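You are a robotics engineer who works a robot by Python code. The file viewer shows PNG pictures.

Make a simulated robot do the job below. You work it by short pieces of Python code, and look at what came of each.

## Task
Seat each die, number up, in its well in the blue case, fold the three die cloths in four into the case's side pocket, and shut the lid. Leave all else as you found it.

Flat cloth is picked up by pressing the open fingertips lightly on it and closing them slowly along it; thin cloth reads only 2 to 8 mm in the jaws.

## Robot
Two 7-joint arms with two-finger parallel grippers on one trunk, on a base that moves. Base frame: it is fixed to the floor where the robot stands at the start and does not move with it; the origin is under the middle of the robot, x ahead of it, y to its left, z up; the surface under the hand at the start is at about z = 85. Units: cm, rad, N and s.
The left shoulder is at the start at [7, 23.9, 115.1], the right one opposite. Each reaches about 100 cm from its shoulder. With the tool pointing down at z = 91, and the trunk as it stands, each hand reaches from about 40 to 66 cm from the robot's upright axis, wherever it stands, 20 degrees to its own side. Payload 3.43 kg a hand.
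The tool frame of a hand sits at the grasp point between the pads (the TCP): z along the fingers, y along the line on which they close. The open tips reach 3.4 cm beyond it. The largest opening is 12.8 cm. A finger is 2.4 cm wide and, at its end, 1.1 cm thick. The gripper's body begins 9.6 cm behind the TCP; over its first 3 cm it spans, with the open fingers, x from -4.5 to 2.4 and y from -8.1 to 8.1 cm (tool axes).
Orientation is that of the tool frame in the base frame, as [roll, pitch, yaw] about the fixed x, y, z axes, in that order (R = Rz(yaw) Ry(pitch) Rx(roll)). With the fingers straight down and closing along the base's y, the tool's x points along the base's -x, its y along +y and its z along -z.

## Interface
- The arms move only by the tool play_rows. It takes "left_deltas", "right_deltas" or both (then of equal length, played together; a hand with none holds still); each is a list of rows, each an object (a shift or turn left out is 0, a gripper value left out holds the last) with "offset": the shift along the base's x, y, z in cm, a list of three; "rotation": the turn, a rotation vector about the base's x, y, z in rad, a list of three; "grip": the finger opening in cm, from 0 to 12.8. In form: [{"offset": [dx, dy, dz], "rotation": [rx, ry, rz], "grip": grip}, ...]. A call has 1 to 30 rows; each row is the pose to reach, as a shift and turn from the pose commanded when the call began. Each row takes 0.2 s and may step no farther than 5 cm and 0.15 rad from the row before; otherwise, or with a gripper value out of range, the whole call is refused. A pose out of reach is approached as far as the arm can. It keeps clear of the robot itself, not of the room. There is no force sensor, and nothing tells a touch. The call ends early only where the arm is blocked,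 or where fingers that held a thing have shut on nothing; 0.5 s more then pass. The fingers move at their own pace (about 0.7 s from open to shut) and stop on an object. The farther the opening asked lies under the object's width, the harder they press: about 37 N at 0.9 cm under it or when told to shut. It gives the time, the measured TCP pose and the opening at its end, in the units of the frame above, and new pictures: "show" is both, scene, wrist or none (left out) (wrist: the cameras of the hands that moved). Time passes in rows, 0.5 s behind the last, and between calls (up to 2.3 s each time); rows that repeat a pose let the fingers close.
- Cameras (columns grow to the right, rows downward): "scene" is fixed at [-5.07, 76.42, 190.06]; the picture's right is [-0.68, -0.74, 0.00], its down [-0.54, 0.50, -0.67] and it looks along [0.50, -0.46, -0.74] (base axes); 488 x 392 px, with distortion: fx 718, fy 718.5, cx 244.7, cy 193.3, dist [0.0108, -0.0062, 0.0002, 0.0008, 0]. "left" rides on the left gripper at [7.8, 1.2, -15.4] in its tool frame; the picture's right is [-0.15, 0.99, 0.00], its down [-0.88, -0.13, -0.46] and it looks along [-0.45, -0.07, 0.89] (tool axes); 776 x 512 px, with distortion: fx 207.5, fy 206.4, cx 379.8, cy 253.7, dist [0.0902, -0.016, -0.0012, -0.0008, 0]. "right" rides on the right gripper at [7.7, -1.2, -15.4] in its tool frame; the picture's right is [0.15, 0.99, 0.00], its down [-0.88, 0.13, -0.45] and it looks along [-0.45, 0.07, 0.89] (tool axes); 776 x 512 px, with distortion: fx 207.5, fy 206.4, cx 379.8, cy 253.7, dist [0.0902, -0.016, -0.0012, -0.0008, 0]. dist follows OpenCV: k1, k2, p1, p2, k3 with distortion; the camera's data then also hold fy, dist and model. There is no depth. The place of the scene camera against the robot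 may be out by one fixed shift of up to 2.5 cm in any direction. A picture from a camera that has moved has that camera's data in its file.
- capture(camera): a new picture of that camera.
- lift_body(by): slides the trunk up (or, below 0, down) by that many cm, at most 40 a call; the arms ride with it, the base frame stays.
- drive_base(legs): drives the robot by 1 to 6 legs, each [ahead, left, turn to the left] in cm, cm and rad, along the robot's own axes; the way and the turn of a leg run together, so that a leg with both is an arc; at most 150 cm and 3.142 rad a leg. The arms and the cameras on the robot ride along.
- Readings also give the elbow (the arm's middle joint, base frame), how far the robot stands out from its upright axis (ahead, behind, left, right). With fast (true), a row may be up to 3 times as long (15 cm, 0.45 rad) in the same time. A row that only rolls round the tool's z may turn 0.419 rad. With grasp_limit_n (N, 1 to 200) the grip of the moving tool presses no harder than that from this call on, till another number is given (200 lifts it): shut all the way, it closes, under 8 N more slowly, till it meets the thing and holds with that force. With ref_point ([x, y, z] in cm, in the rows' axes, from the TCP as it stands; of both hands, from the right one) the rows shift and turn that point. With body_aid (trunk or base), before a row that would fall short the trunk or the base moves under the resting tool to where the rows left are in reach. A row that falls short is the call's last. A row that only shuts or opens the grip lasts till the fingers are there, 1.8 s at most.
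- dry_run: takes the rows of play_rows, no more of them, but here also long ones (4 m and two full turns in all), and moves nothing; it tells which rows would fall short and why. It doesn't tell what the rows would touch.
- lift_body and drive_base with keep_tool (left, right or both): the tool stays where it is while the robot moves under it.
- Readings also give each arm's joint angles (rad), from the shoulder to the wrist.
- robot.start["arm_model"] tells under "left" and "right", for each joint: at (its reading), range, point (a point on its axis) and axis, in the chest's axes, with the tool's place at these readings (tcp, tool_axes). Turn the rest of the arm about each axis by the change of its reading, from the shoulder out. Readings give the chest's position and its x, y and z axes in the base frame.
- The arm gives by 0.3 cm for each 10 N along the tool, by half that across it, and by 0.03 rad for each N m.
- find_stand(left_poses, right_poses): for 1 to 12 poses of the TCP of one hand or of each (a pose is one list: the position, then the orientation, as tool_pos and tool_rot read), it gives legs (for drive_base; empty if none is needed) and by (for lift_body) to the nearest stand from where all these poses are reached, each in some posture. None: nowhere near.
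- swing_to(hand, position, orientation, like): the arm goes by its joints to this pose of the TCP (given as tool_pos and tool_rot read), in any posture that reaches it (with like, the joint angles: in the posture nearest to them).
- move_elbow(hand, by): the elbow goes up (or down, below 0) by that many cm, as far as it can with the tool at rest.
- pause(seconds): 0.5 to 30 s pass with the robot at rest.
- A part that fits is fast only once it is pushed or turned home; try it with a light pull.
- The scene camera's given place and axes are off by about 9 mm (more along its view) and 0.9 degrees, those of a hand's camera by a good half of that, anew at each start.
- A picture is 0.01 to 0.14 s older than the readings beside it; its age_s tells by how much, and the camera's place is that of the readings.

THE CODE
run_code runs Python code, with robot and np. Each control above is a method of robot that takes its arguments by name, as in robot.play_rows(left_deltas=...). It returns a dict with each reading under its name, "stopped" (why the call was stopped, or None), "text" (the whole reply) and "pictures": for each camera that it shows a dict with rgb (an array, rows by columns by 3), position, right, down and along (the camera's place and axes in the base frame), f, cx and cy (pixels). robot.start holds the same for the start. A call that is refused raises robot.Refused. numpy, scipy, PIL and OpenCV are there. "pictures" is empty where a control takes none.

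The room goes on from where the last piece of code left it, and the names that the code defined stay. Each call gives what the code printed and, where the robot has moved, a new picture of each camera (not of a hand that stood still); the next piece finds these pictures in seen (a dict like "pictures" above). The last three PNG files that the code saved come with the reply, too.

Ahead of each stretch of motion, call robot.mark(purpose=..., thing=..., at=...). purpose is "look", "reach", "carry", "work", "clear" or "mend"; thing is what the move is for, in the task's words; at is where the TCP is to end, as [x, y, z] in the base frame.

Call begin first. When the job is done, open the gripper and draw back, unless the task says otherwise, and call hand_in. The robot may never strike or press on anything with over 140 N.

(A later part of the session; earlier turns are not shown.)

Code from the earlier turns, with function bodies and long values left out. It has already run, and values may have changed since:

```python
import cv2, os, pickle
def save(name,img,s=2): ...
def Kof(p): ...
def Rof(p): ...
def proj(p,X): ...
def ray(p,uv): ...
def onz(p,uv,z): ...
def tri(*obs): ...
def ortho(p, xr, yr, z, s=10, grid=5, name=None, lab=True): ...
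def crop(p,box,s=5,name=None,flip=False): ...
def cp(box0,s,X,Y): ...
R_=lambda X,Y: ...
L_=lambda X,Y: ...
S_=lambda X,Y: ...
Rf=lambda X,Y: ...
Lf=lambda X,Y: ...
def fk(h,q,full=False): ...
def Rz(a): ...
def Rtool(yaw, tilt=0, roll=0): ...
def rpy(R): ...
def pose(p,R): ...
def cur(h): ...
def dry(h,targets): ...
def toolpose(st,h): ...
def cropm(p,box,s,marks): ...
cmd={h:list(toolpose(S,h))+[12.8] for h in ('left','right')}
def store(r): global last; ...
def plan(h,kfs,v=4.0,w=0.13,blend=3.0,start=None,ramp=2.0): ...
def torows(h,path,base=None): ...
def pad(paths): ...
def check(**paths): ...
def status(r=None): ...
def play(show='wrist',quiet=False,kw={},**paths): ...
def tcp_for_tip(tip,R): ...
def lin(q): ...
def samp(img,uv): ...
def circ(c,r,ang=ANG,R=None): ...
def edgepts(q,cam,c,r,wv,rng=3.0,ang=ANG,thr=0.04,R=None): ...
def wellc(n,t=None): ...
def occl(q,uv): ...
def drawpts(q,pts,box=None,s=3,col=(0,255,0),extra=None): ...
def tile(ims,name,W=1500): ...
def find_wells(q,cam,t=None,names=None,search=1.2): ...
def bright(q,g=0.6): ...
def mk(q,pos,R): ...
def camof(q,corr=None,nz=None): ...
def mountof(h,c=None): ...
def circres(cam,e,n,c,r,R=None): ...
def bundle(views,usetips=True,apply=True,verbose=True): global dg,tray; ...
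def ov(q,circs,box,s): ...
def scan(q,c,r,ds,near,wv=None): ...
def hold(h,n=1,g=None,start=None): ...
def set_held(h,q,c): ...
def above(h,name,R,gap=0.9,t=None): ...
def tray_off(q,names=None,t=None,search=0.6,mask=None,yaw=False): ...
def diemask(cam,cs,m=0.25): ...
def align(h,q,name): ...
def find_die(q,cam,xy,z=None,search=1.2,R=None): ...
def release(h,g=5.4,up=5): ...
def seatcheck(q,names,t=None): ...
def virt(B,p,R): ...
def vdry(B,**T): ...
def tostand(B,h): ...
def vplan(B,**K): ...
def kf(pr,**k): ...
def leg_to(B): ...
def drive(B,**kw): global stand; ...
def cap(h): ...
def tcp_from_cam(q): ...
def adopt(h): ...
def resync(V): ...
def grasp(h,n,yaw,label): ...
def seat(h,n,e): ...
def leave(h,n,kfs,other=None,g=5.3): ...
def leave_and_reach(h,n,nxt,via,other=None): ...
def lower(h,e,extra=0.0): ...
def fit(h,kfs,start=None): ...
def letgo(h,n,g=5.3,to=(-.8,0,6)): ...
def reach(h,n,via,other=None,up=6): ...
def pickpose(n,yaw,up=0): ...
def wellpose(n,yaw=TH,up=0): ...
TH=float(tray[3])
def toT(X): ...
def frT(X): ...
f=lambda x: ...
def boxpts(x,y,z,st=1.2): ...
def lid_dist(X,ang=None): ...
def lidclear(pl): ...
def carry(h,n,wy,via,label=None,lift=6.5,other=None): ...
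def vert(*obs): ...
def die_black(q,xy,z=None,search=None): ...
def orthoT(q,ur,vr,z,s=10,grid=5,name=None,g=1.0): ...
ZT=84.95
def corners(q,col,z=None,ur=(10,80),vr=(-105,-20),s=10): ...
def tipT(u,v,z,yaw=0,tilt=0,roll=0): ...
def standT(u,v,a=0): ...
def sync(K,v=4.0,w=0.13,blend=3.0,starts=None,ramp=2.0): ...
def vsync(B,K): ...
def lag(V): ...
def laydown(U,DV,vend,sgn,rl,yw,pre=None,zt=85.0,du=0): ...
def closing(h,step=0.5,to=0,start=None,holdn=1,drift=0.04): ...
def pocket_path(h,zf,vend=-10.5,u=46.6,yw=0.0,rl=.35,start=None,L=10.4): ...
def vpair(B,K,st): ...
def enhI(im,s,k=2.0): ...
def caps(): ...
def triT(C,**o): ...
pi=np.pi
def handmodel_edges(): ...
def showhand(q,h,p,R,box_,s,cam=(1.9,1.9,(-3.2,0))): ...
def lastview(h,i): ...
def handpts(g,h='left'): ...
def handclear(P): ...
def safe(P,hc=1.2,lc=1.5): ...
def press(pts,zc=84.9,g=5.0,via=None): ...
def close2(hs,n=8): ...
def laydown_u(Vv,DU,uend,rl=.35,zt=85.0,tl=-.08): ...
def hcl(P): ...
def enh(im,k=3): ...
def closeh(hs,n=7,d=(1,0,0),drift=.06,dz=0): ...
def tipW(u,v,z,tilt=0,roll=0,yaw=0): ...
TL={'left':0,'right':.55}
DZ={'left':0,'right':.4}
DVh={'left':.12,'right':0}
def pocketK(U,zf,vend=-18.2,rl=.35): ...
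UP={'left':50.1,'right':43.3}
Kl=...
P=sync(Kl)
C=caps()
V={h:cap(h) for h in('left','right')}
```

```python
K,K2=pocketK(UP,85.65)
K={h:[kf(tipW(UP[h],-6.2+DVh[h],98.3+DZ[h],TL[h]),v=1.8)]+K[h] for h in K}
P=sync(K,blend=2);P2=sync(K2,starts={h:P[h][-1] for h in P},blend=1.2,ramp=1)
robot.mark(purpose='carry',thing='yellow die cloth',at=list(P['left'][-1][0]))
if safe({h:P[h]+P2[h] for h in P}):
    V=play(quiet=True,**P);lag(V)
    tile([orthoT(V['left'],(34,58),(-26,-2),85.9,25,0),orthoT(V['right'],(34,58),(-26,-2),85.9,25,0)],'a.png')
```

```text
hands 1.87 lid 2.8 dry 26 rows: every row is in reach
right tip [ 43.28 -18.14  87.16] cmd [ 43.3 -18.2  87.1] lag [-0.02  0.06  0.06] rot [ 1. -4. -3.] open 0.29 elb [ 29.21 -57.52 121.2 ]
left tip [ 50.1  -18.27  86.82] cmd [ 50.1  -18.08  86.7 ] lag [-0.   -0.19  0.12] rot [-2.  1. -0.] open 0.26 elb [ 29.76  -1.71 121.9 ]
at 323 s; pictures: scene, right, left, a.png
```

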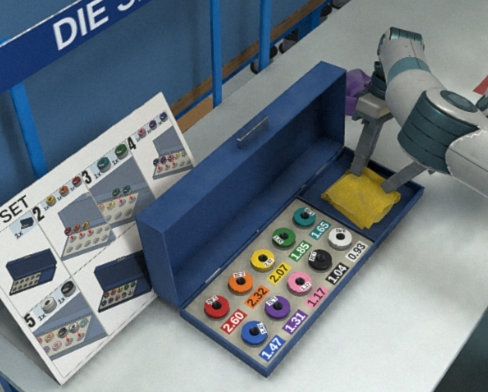

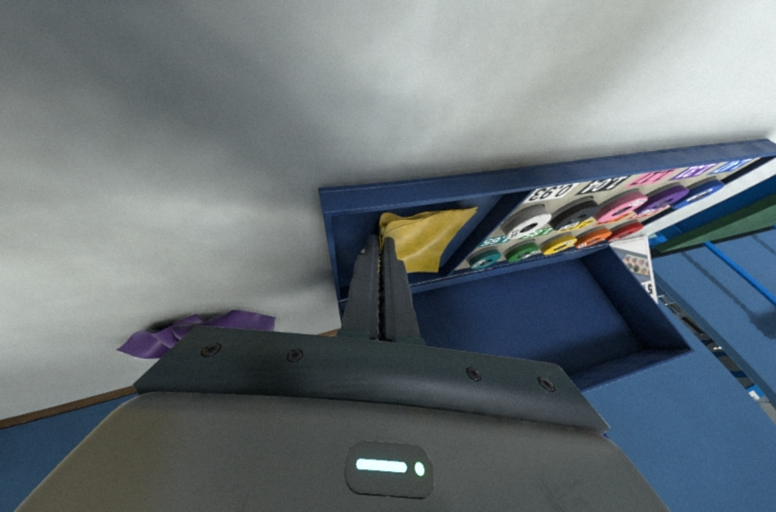

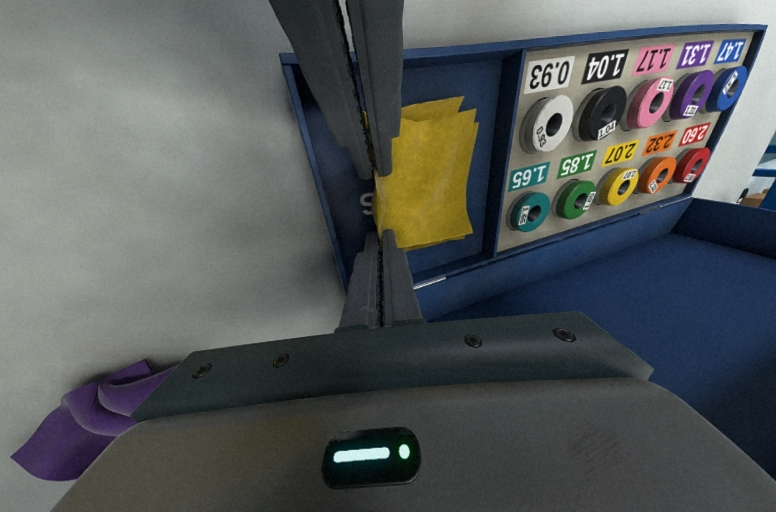

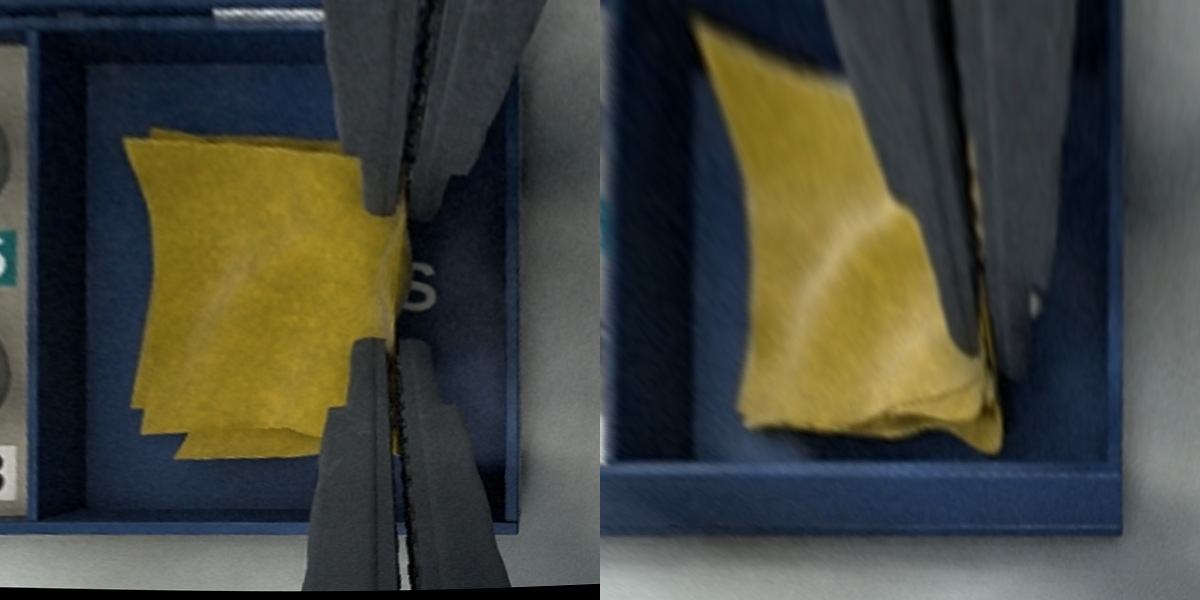

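```python
def wallclear(pl):
    best=9
    W=[((37.2,56.1),(-22.8,-22.4)),((37.2,37.6),(-22.8,29.1)),((55.7,56.1),(-22.8,29.1)),((37.2,56.1),(-5.1,-4.7))]
    full=[]
    for (p,R,g),(p2,R2,g2) in zip(pl[:-1],pl[1:]):
        for t in(0,.25,.5,.75): full.append((p+(p2-p)*t,R,g+(g2-g)*t))
    for p,R,g in full:
        Q=np.concatenate([boxpts((-1.2,1.2),sorted((s*g/2,s*(g/2+1.1))),(0,3.4),.3) for s in(-1,1)]+[handpts(g)])@R.T+p
        Q=Q@Rz(TH)
        for ur,vr in W:
            d=np.linalg.norm(np.stack([np.maximum(0,np.maximum(ur[0]-Q[:,0],Q[:,0]-ur[1])),np.maximum(0,np.maximum(vr[0]-Q[:,1],Q[:,1]-vr[1])),np.maximum(0,Q[:,2]-87.5)],1),axis=1).min()
            best=min(best,d)
    return round(best,2)
def relK(U,zf,vend=-18.2,rl=.35):
    T=lambda h,dv,z,f:tipW(U[h],vend+dv+DVh[h],zf+z+DZ[h],TL[h],rl*f)
    return {h:[kf(T(h,-.8,1.45,1),g=2.0,v=.6),kf(T(h,-1.6,3.0,1),v=1),kf(T(h,-3.8,3.9,.9),v=1.2),kf(T(h,-6,9,.3),v=2)] for h in U}
P2=sync(relK(UP,85.65),blend=.8,ramp=1)
print([wallclear([tuple(cmd[h])]+P2[h]) for h in P2])
robot.mark(purpose='clear',thing='yellow die cloth',at=list(P2['left'][-1][0]))
if min(wallclear([tuple(cmd[h])]+P2[h]) for h in P2)>.35 and safe(P2):
    V=play(quiet=True,**P2);lag(V)
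    tile([orthoT(V['left'],(34,58),(-26,-2),86.1,25,0),crop(cap('scene'),(310,140,430,250),5)],'a.png')
```

```text
[np.float64(0.65), np.float64(0.52)]
hands 1.87 lid 2.8 dry 9 rows: every row is in reach
right tip [ 43.28 -24.12  95.06] cmd [ 43.3  -24.2   95.05] lag [-0.02  0.08  0.01] rot [ 1. -3.  1.] open 1.9 elb [ 26.55 -57.73 131.  ]
left tip [ 50.11 -24.09  94.63] cmd [ 50.1  -24.08  94.65] lag [ 0.01 -0.01 -0.02] rot [-1. -2. -1.] open 1.87 elb [ 28.96  -0.28 125.5 ]
at 326 s; pictures: scene, right, left, a.png
```

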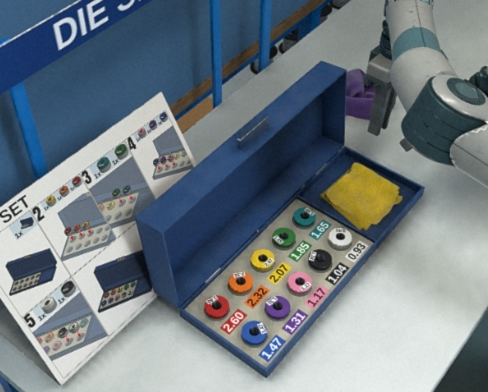

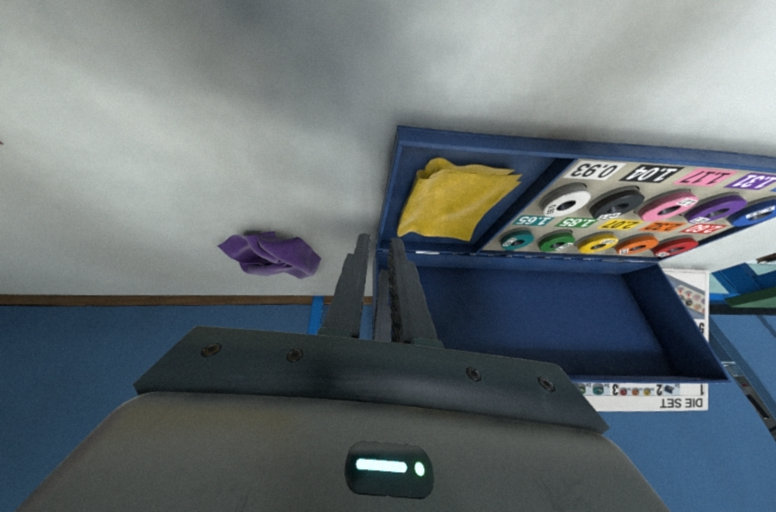

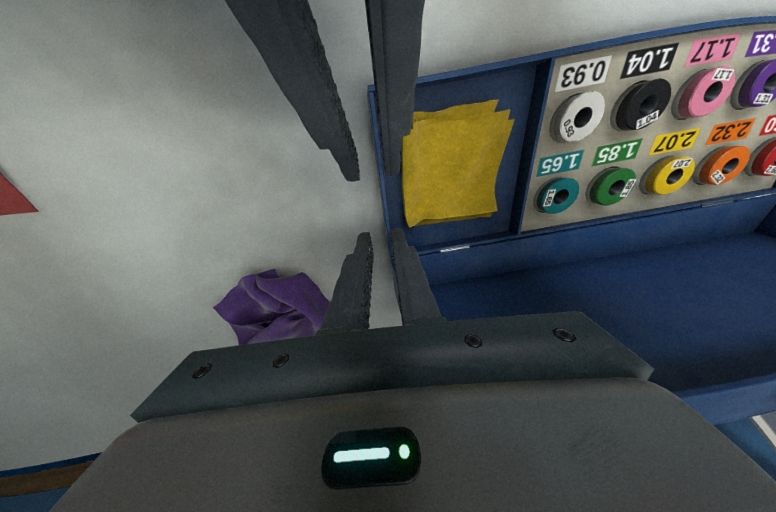

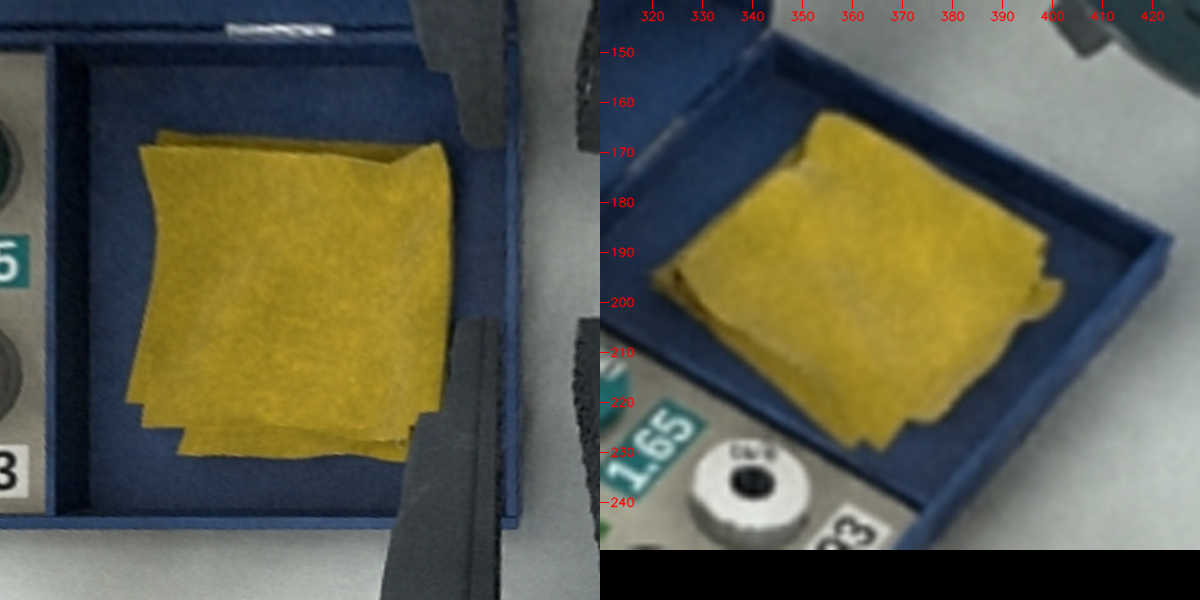

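```python
def foldK(pl,pr,a,vmid,uh=30,uend=44,rl=.35):
    YW={'left':pi/2,'right':-pi/2};SG={'left':1,'right':-1};pp={'left':pl,'right':pr}
    return {h:[kf(tipT(*pp[h],88,YW[h]+a,-.08),g=5),kf(tipT(*pp[h],85,YW[h]+a,-.08)),kf(tipT(uh,vmid+SG[h]*11,97.3,YW[h],-.08)),kf(tipT(uend,vmid+SG[h]*11,86,YW[h],-.08,SG[h]*rl)),kf(tipT(uend+5,vmid+SG[h]*11,92,YW[h],-.08))] for h in pp}
for B in [(-19.7,-56),(-19.7,-60)]:
    K=foldK((31.55,-59.95),(30.05,-81.55),-.07,-58)
    K['left']+=[kf(tipT(42.9,-58,85,0,0)),kf(tipT(47,B[1]+23,100,0,0))];K['right']+=[kf(tipT(36,-58,85.5,0,.55)),kf(tipT(40,B[1]+23,100,0,.55))]
    print(B);vsync(standT(*B),K)
```

```text
(-19.7, -56)
dry 47 rows: every row is in reach
(-19.7, -60)
dry 47 rows: every row is in reach
at 326 s; pictures: scene
```

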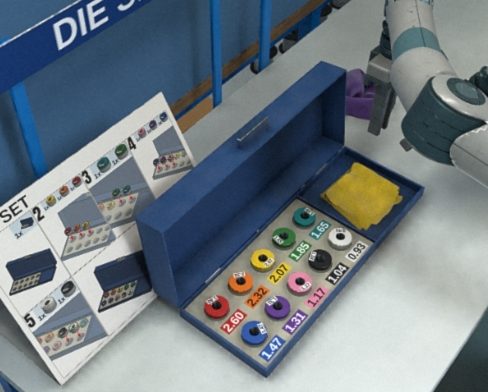

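```python
robot.mark(purpose='reach',thing='red die cloth',at=list(tipT(31.55,-59.95,85,pi/2-.07,-.08)[0]))
drive(standT(-19.7,-59))
V={h:cap(h) for h in('left','right')};resync(V);lag(V)
for h in V: print(h,corners(V[h],'red'))
tile([orthoT(V['left'],(12,50),(-90,-52),ZT+.1,15,5),orthoT(V['right'],(12,50),(-90,-52),ZT+.1,15,5)],'a.png')
```

```text
left [ 57.78 -48.33  98.02] err [ 0.16  0.22 -0.01] [-0. -2. -0.] open 1.87 q [ 1.84  0.14 -1.87  1.21 -1.29  1.51 -2.13] elb [33.2, -27.5, 125.5]
right [ 49.25 -49.52  98.  ] err [0.1  0.36 0.07] [ 2. -3.  2.] open 1.9 q [ 1.98  0.22 -1.97  1.97 -1.91  1.15 -1.25] elb [39.4, -84.7, 131.0]
t 328.8 base [-11.11, -61.54, 0.144] chest [-10.36, -61.31, 115.07] stopped None
left [ 57.72 -48.33  98.03] [ 57.78 -48.33  98.02]
right [ 49.25 -49.57  97.93] [ 49.25 -49.52  98.  ]
left tip [ 50.15 -55.79  94.65] cmd [ 50.15 -55.79  94.65] lag [0. 0. 0.] rot [0. 0. 0.] open 1.87 elb [ 28.88 -32.   125.5 ]
right tip [ 43.37 -55.84  95.05] cmd [ 43.37 -55.84  95.05] lag [0. 0. 0.] rot [0. 0. 0.] open 1.9 elb [ 26.77 -89.5  131.  ]
left {'FL': array([ 44.1, -59.4]), 'FR': array([ 42.4, -84. ]), 'NL': array([ 30.2, -65.4]), 'NR': array([ 28.7, -82.2]), 'area': np.float64(298.23), 'c': array([ 36.97, -73.03])}
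right {'FL': array([ 44.2, -59.6]), 'FR': array([ 42.4, -84. ]), 'NL': array([ 30.7, -58.5]), 'NR': array([ 34. , -80.4]), 'area': np.float64(269.16999999999996), 'c': array([ 38.07, -70.36])}
at 329 s; pictures: scene, right, left, a.png
```

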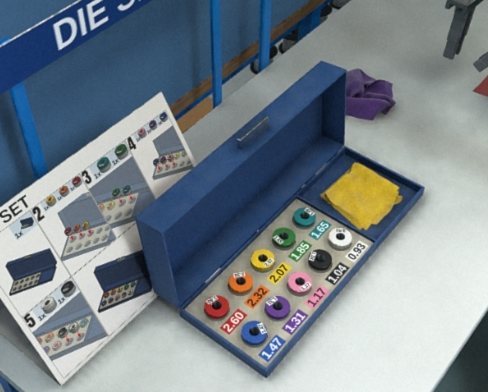

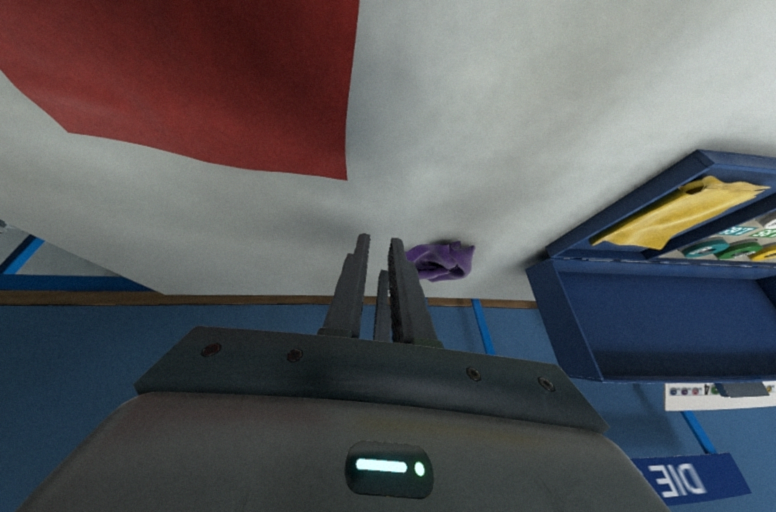

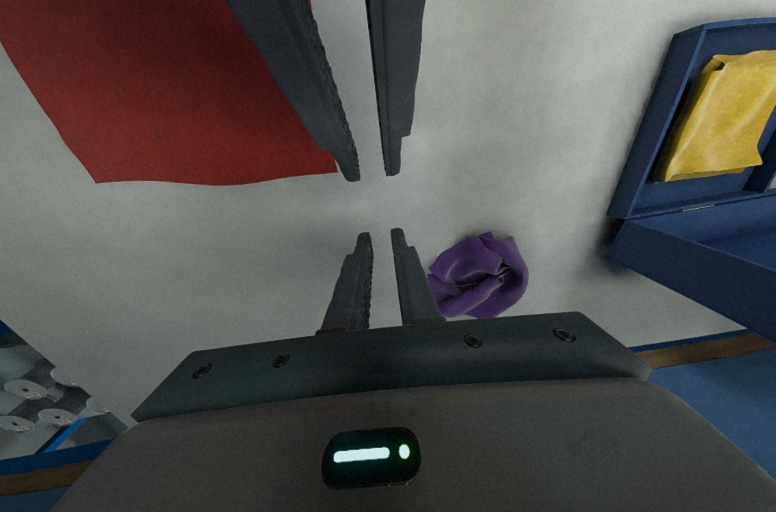

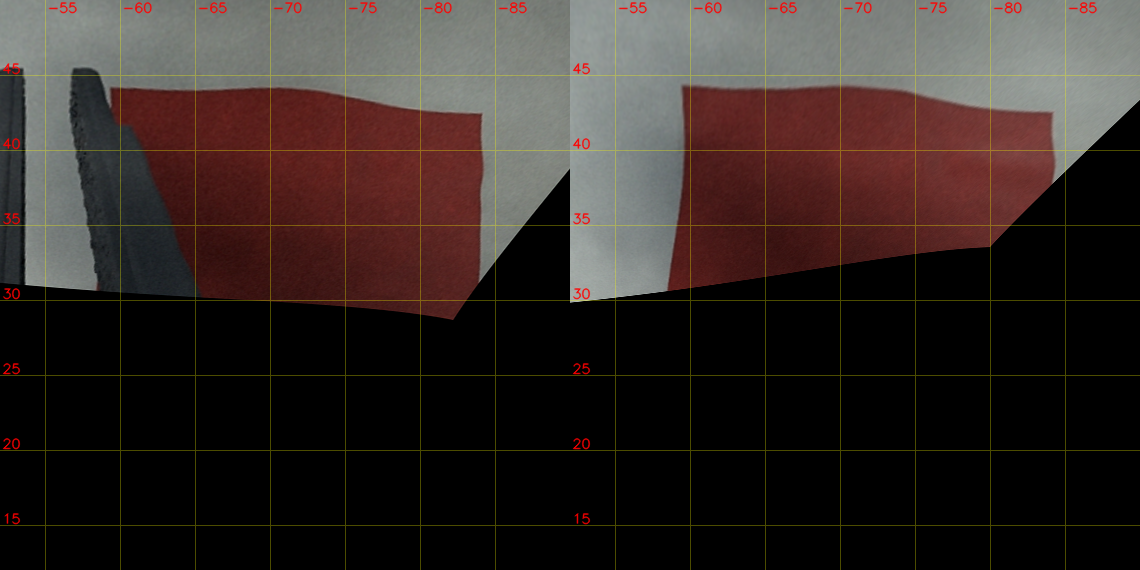

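```python
via={'left':[kf(tipT(47,-54.5,94,.35,-.03),g=2.8),kf(tipT(37,-56.5,92,1.15,-.08),g=4.5)],
     'right':[kf(tipT(37,-66,94,-.45,.38),g=2.8),kf(tipT(31,-80,92,-1.25,.03),g=4.5)]}
P=press({'left':(31.95,-59.9,pi/2-.07,-.08),'right':(30.0,-82.1,-pi/2-.07,-.08)},zc=84.92,g=5.0,via=via)
print(hcl(P))
robot.mark(purpose='reach',thing='red die cloth',at=list(P['left'][-1][0]))
if safe(P):
    V=play(quiet=True,**P);lag(V)
    tile([orthoT(V['left'],(12,50),(-90,-52),ZT+.1,15,5),orthoT(V['right'],(12,50),(-90,-52),ZT+.1,15,5)],'a.png')
```

```text
[1.8 1.9 2.1 1.4 0.6 0.3 0.3 0.8 1.4 3.5 4.7 4.7 4.6 4.4 4.8 4.8 4.8 4.8 4.8 4.8]
hands 0.29 lid 25.6 dry 20 rows: every row is in reach
at 329 s; pictures: scene
```

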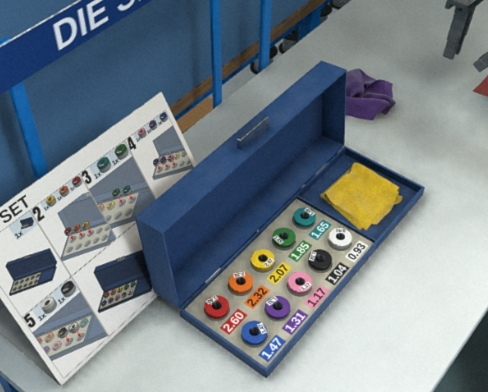

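```python
via={'left':[kf(tipT(49.5,-55,94,.3,-.03),g=2.8),kf(tipT(39,-56,92,1.1,-.08),g=4.5)],
     'right':[kf(tipT(35,-67,94,-.4,.42),g=2.8),kf(tipT(30.5,-81,92,-1.25,.03),g=4.5)]}
P=press({'left':(31.95,-59.9,pi/2-.07,-.08),'right':(30.0,-82.1,-pi/2-.07,-.08)},zc=84.92,g=5.0,via=via)
print(hcl(P))
if safe(P):
    V=play(quiet=True,**P);lag(V)
    tile([orthoT(V['left'],(12,50),(-90,-52),ZT+.1,15,5),orthoT(V['right'],(12,50),(-90,-52),ZT+.1,15,5)],'a.png')
```

```text
[2.1 3.1 4.9 5.5 5.1 4.3 3.8 4.3 4.6 5.6 7.5 7.  6.1 5.1 5.  4.9 4.8 4.8 4.8 4.8]
hands 2.12 lid 25.1 dry 20 rows: every row is in reach
right tip [ 30.08 -82.07  85.26] cmd [ 30.   -82.1   85.02] lag [0.08 0.03 0.24] rot [-2. -2.  1.] open 4.8 elb [  16.61 -113.38  123.4 ]
left tip [ 31.73 -60.02  85.21] cmd [ 31.95 -59.9   85.02] lag [-0.22 -0.12  0.19] rot [ 5.  2. -4.] open 4.97 elb [ 27.91 -27.62 127.1 ]
at 333 s; pictures: scene, right, left, a.png
```

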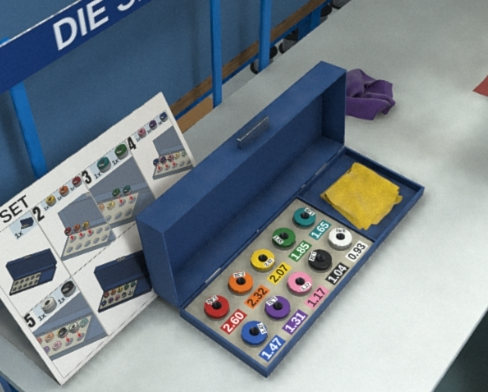

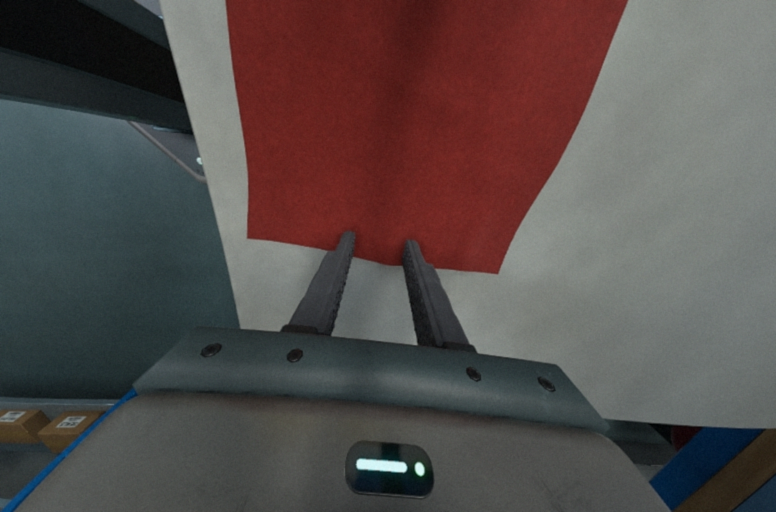

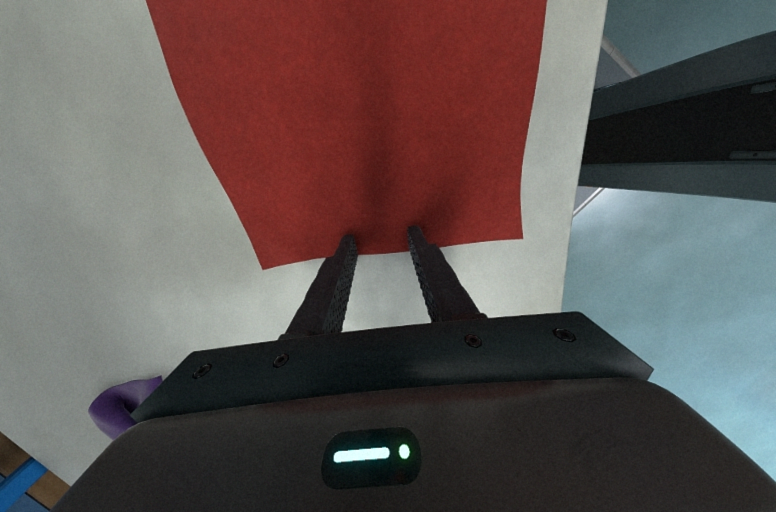

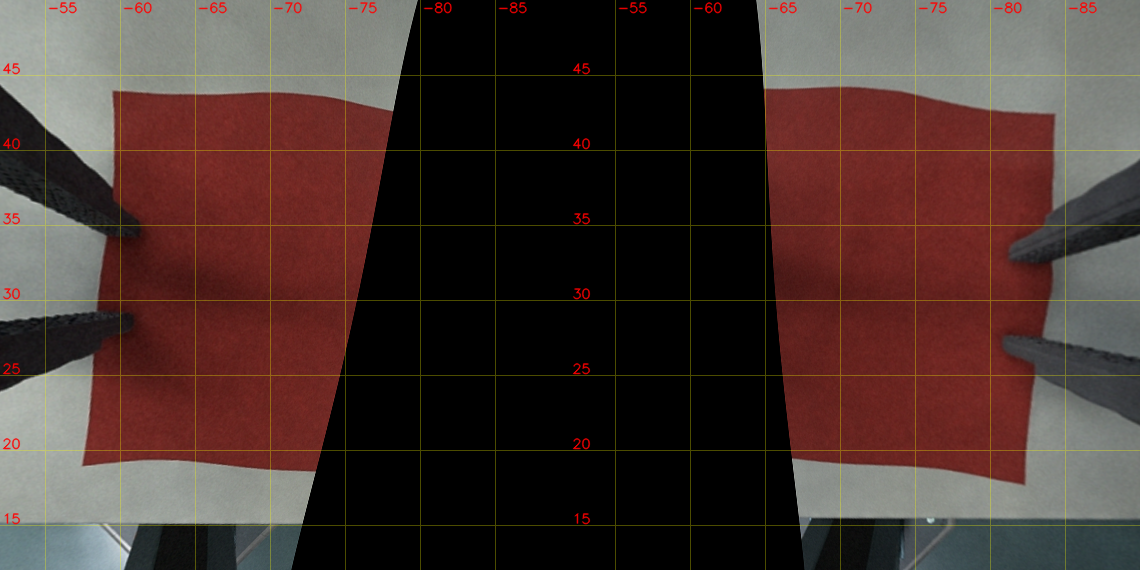

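```python
robot.mark(purpose='work',thing='red die cloth',at=list(tipT(30.2,-52,97.3,pi/2,-.08)[0]))
Pc=closeh(('left','right'),n=6)
K={'left':[kf(tipT(32.2,-59.8,88,pi/2-.06,-.08),v=1.5),kf(tipT(31.6,-57.5,95.5,pi/2-.02,-.08),v=2.5),kf(tipT(30.2,-50.85,97.5,pi/2,-.08),v=2.2)],
   'right':[kf(tipT(30.35,-82.15,88,-pi/2-.06,-.08),v=1.5),kf(tipT(30.7,-80.0,95.5,-pi/2-.02,-.08),v=2.5),kf(tipT(29.9,-73.35,97.5,-pi/2,-.08),v=2.2)]}
Pl=sync(K,starts={h:Pc[h][-1] for h in Pc})
P={h:Pc[h]+hold(h,1,start=Pc[h][-1])+Pl[h] for h in Pc}
if safe(P):
    V=play(quiet=True,**P);lag(V)
```

```text
hands 4.84 lid 31.7 dry 19 rows: every row is in reach
right tip [ 30.07 -73.28  97.61] cmd [ 29.9  -73.35  97.5 ] lag [0.17 0.07 0.11] rot [-1.  2. -3.] open 0.26 elb [  19.18 -106.89  131.5 ]
left tip [ 30.   -50.99  97.52] cmd [ 30.2  -50.85  97.5 ] lag [-0.2  -0.14  0.02] rot [-1.  3. -6.] open 0.19 elb [ 21.66 -17.1  133.7 ]
at 344 s; pictures: scene, right, left
```

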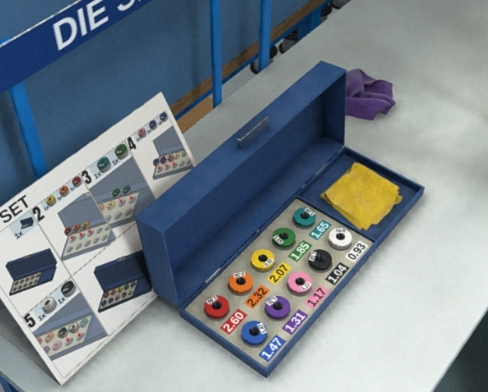

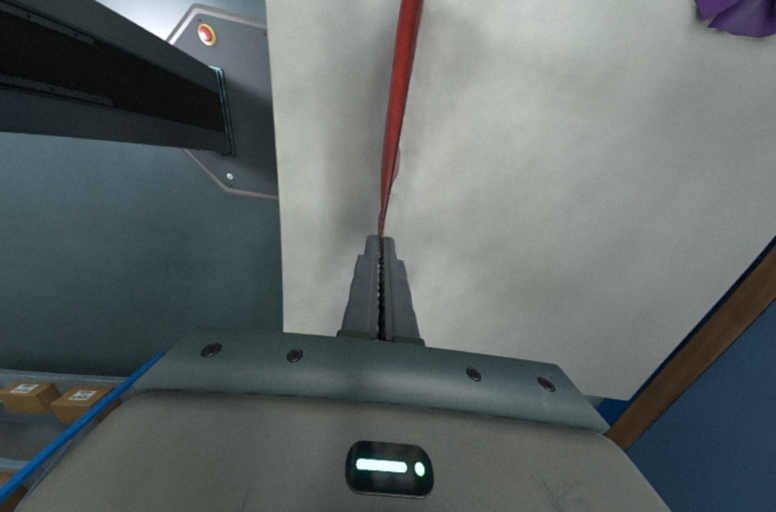

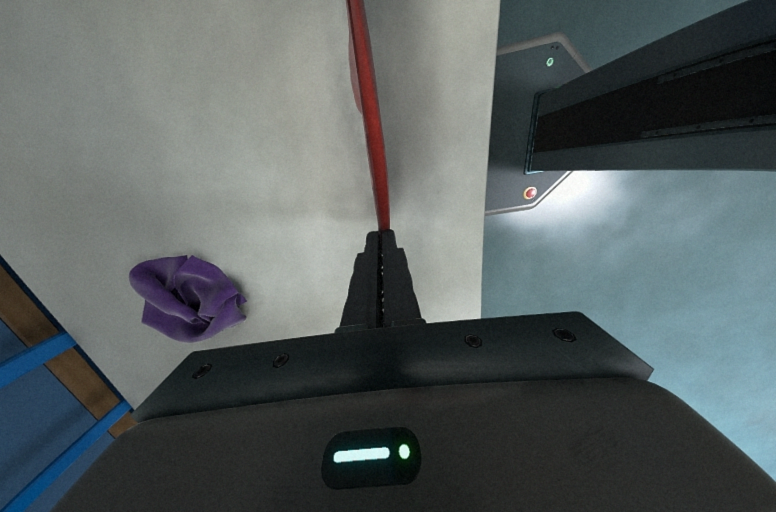

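```python
P,P2=laydown_u({'left':-50.85,'right':-73.35},{'left':.15,'right':-.15},44)
PP={h:P[h]+P2[h] for h in P}
robot.mark(purpose='work',thing='red die cloth',at=list(P['left'][-1][0]))
if safe(PP):
    V=play(quiet=True,**PP);lag(V)
    a=orthoT(V['left'],(27,50),(-78,-46),ZT+.3,22,5);b=orthoT(V['right'],(27,50),(-78,-46),ZT+.3,22,5)
    tile([a,b],'a.png')
```

```text
hands 4.73 lid 21.9 dry 23 rows: every row is in reach
right tip [ 48.99 -73.32  92.06] cmd [ 48.85 -73.35  92.  ] lag [0.14 0.03 0.06] rot [-2.  3.  5.] open 2.47 elb [ 26.56 -97.86 124.6 ]
left tip [ 48.92 -50.96  92.02] cmd [ 49.15 -50.85  92.  ] lag [-0.23 -0.11  0.02] rot [3. 0. 0.] open 2.5 elb [ 27.86 -25.18 125.3 ]
at 349 s; pictures: scene, right, left, a.png
```

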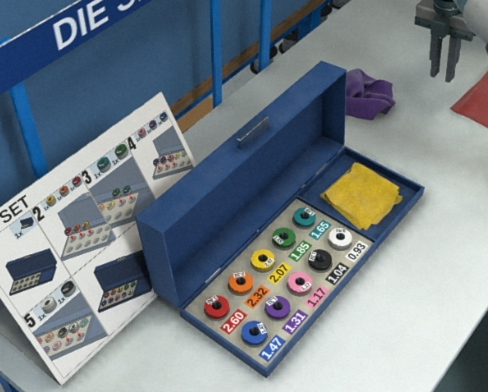

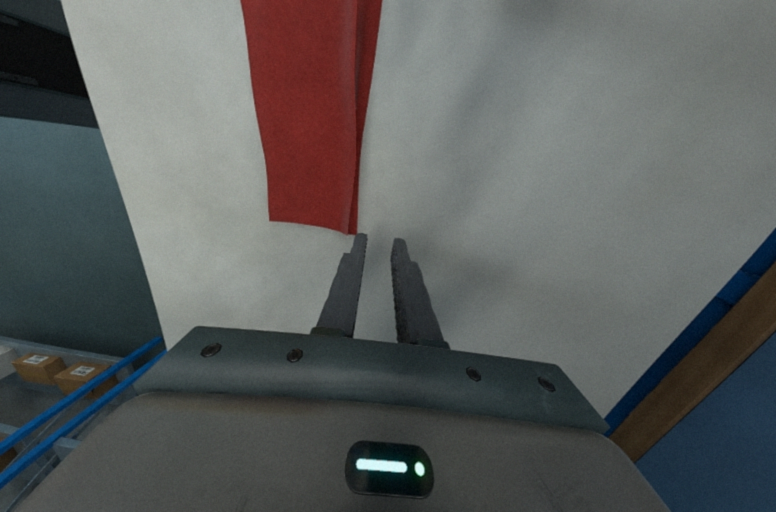

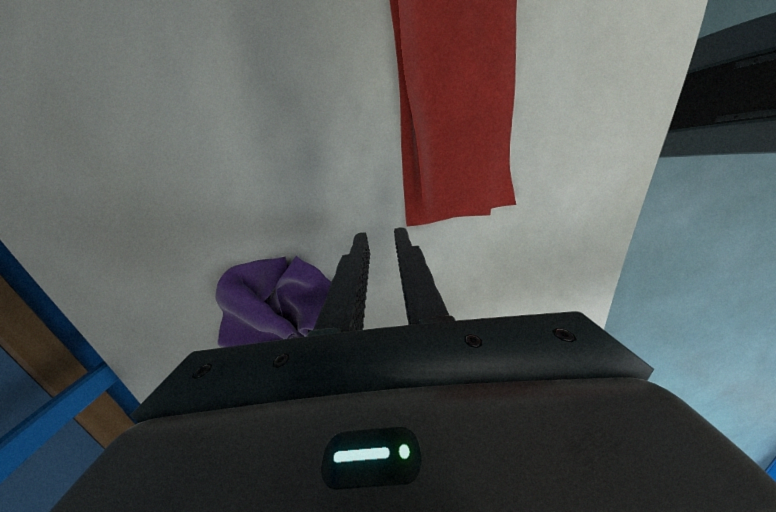

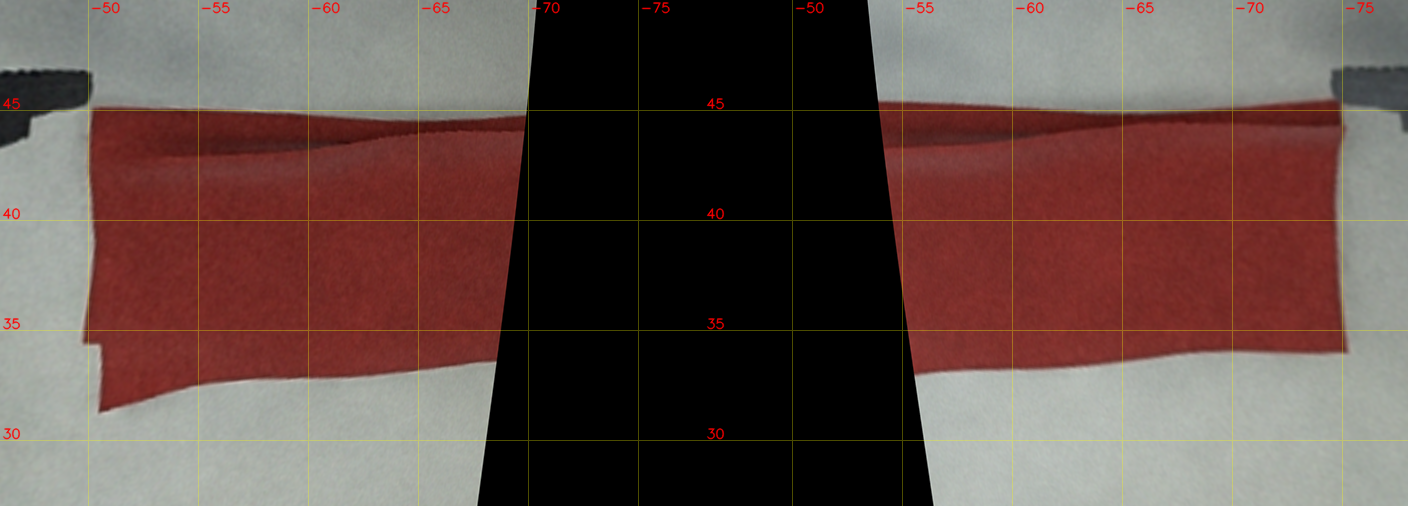

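```python
C=caps()
def stretch(im,lo=1,hi=99):
    g=im.astype(np.float32);r=g[...,0];m=(r>1.6*g[...,1])
    r=cv2.GaussianBlur(r,(0,0),2);a,b=np.percentile(r[m],[lo,hi])
    return np.repeat(np.clip((r-a)/(b-a)*255,0,255).astype(np.uint8)[...,None],3,2)
a=crop(C['left'],(385,0,535,240),4);b=crop(C['right'],(235,0,385,245),4)
tile([stretch(a),stretch(b),crop(C['scene'],(440,60,488,135),6)],'a.png',1600)
```

```text
at 349 s; pictures: a.png
```

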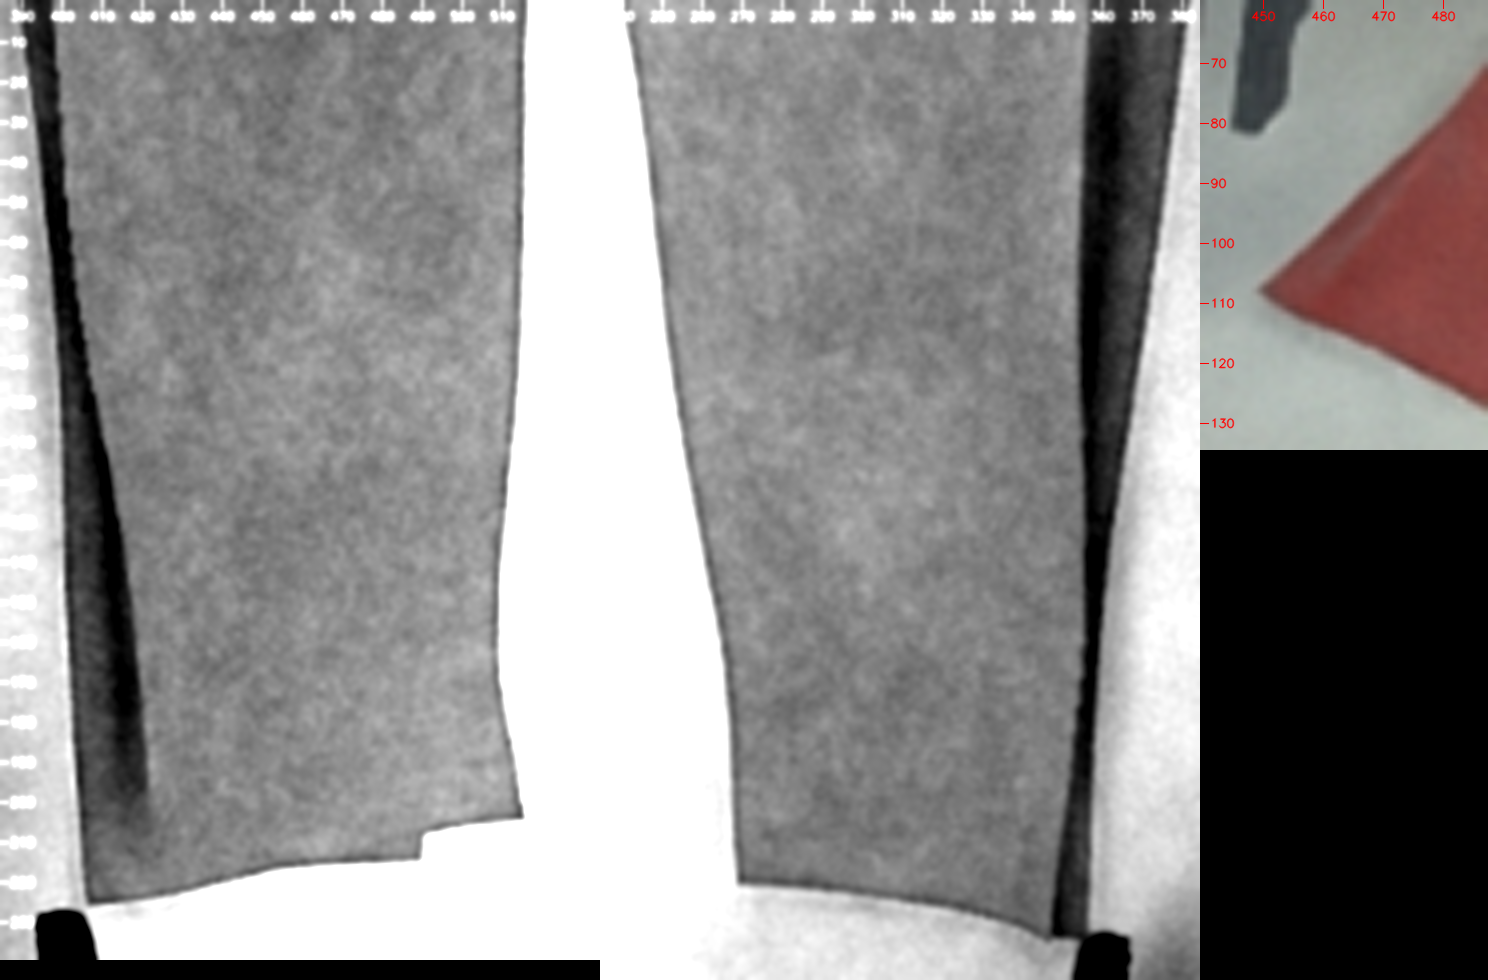

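```python
def second(vc,un,uf,zc=85.05):
    via={'left':[kf(tipT(uf+6.6,vc+10,93,pi/3,-.05),g=3.5),kf(tipT(uf+4.6,vc+3.2,91.5,.15,-.03),g=5.5)],
         'right':[kf(tipT(un+2,vc-11,93,-pi/3,.2),g=3.5),kf(tipT(un-1.5,vc-3.3,91.5,-.15,.55),g=5.5)]}
    pts={'left':(uf,vc+.1,0,0),'right':(un,vc,0,.55)};ZC={'left':zc,'right':zc+.43}
    K={h:via[h]+[kf(tipT(u,v,88,yw,tl),g=5.5),kf(tipT(u,v,ZC[h]+.9,yw,tl),v=1.5,b=0),kf(tipT(u,v,ZC[h],yw,tl),v=.4)] for h,(u,v,yw,tl) in pts.items()}
    return sync(K)
vc=-62.55
P=second(vc,36.4,43.3);print(hcl(P))
robot.mark(purpose='reach',thing='red die cloth',at=list(P['left'][-1][0]))
if safe(P):
    V=play(quiet=True,**P);lag(V)
    tile([crop(V['right'],(220,170,540,300),4),orthoT(V['left'],(27,50),(-78,-46),ZT+.3,22,5)],'a.png')
```

```text
[4.5 3.3 2.5 3.7 4.4 3.4 3.2 3.4 3.  3.2 4.3 5.7 7.1 5.9 2.7 2.  1.9 1.9 1.9 1.9]
hands 1.93 lid 23.0 dry 20 rows: every row is in reach
right tip [ 36.35 -62.48  85.72] cmd [ 36.4  -62.55  85.48] lag [-0.05  0.07  0.24] rot [-3. -1.  0.] open 5.35 elb [ 28.01 -89.98 127.4 ]
left tip [ 43.24 -62.39  85.23] cmd [ 43.3  -62.45  85.05] lag [-0.06  0.06  0.18] rot [ 2. -3.  2.] open 5.35 elb [ 29.85 -32.34 120.9 ]
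at 353 s; pictures: scene, right, left, a.png
```

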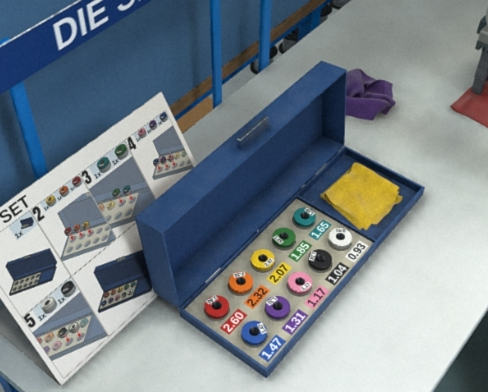

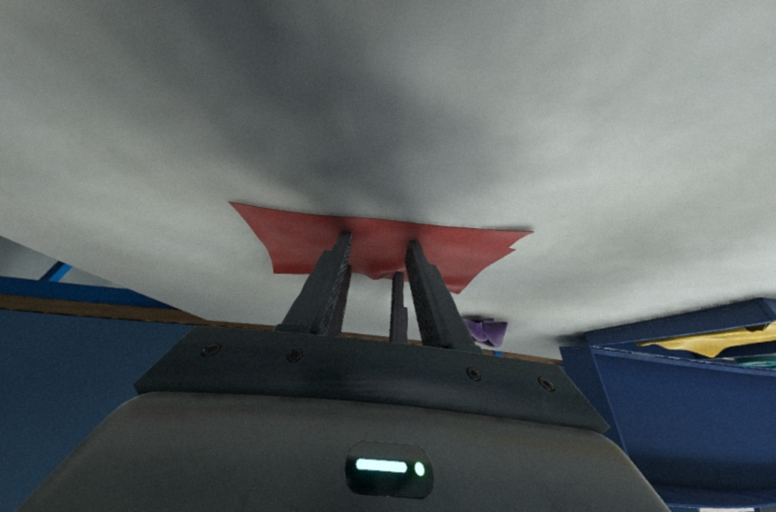

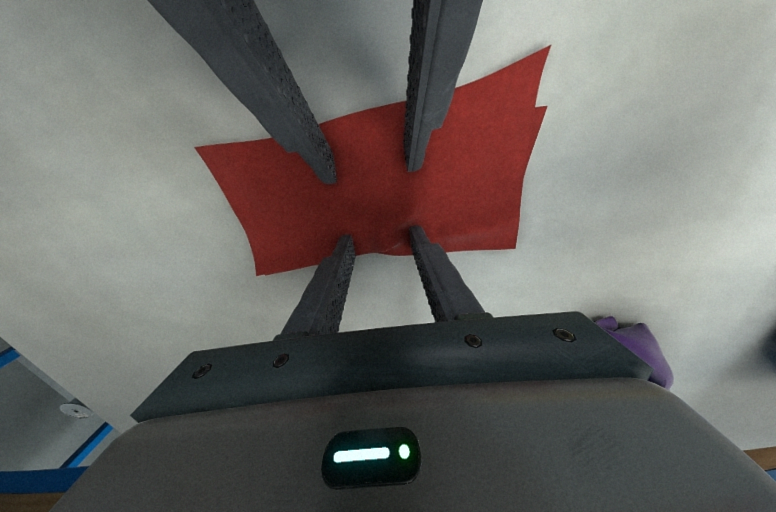

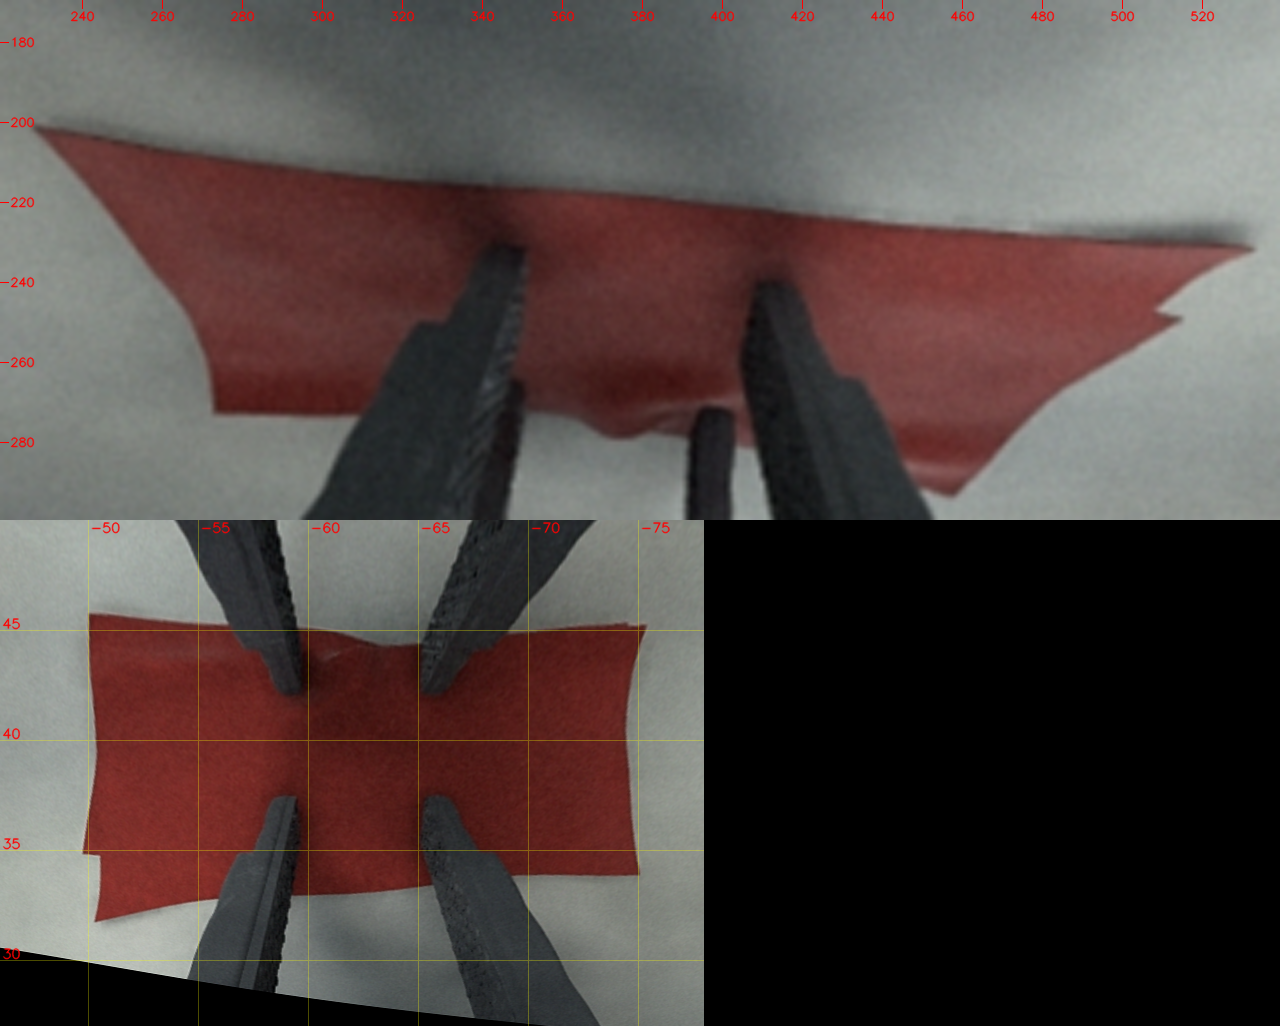

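```python
robot.mark(purpose='work',thing='red die cloth',at=list(cmd['left'][0]))
V=play(quiet=True,**closeh(('left','right')));lag(V)
tile([crop(V['right'],(320,190,450,290),6),crop(V['left'],(300,90,450,280),4)],'a.png')
```

```text
right tip [ 36.82 -62.41  85.71] cmd [ 36.82 -62.55  85.48] lag [-0.    0.14  0.23] rot [ 2. -5.  5.] open 0.31 elb [ 27.97 -90.28 127.3 ]
left tip [ 43.61 -62.4   85.22] cmd [ 43.72 -62.45  85.05] lag [-0.11  0.05  0.17] rot [-3.  2.  0.] open 0.26 elb [ 29.85 -32.34 120.6 ]
at 361 s; pictures: scene, right, left, a.png
```

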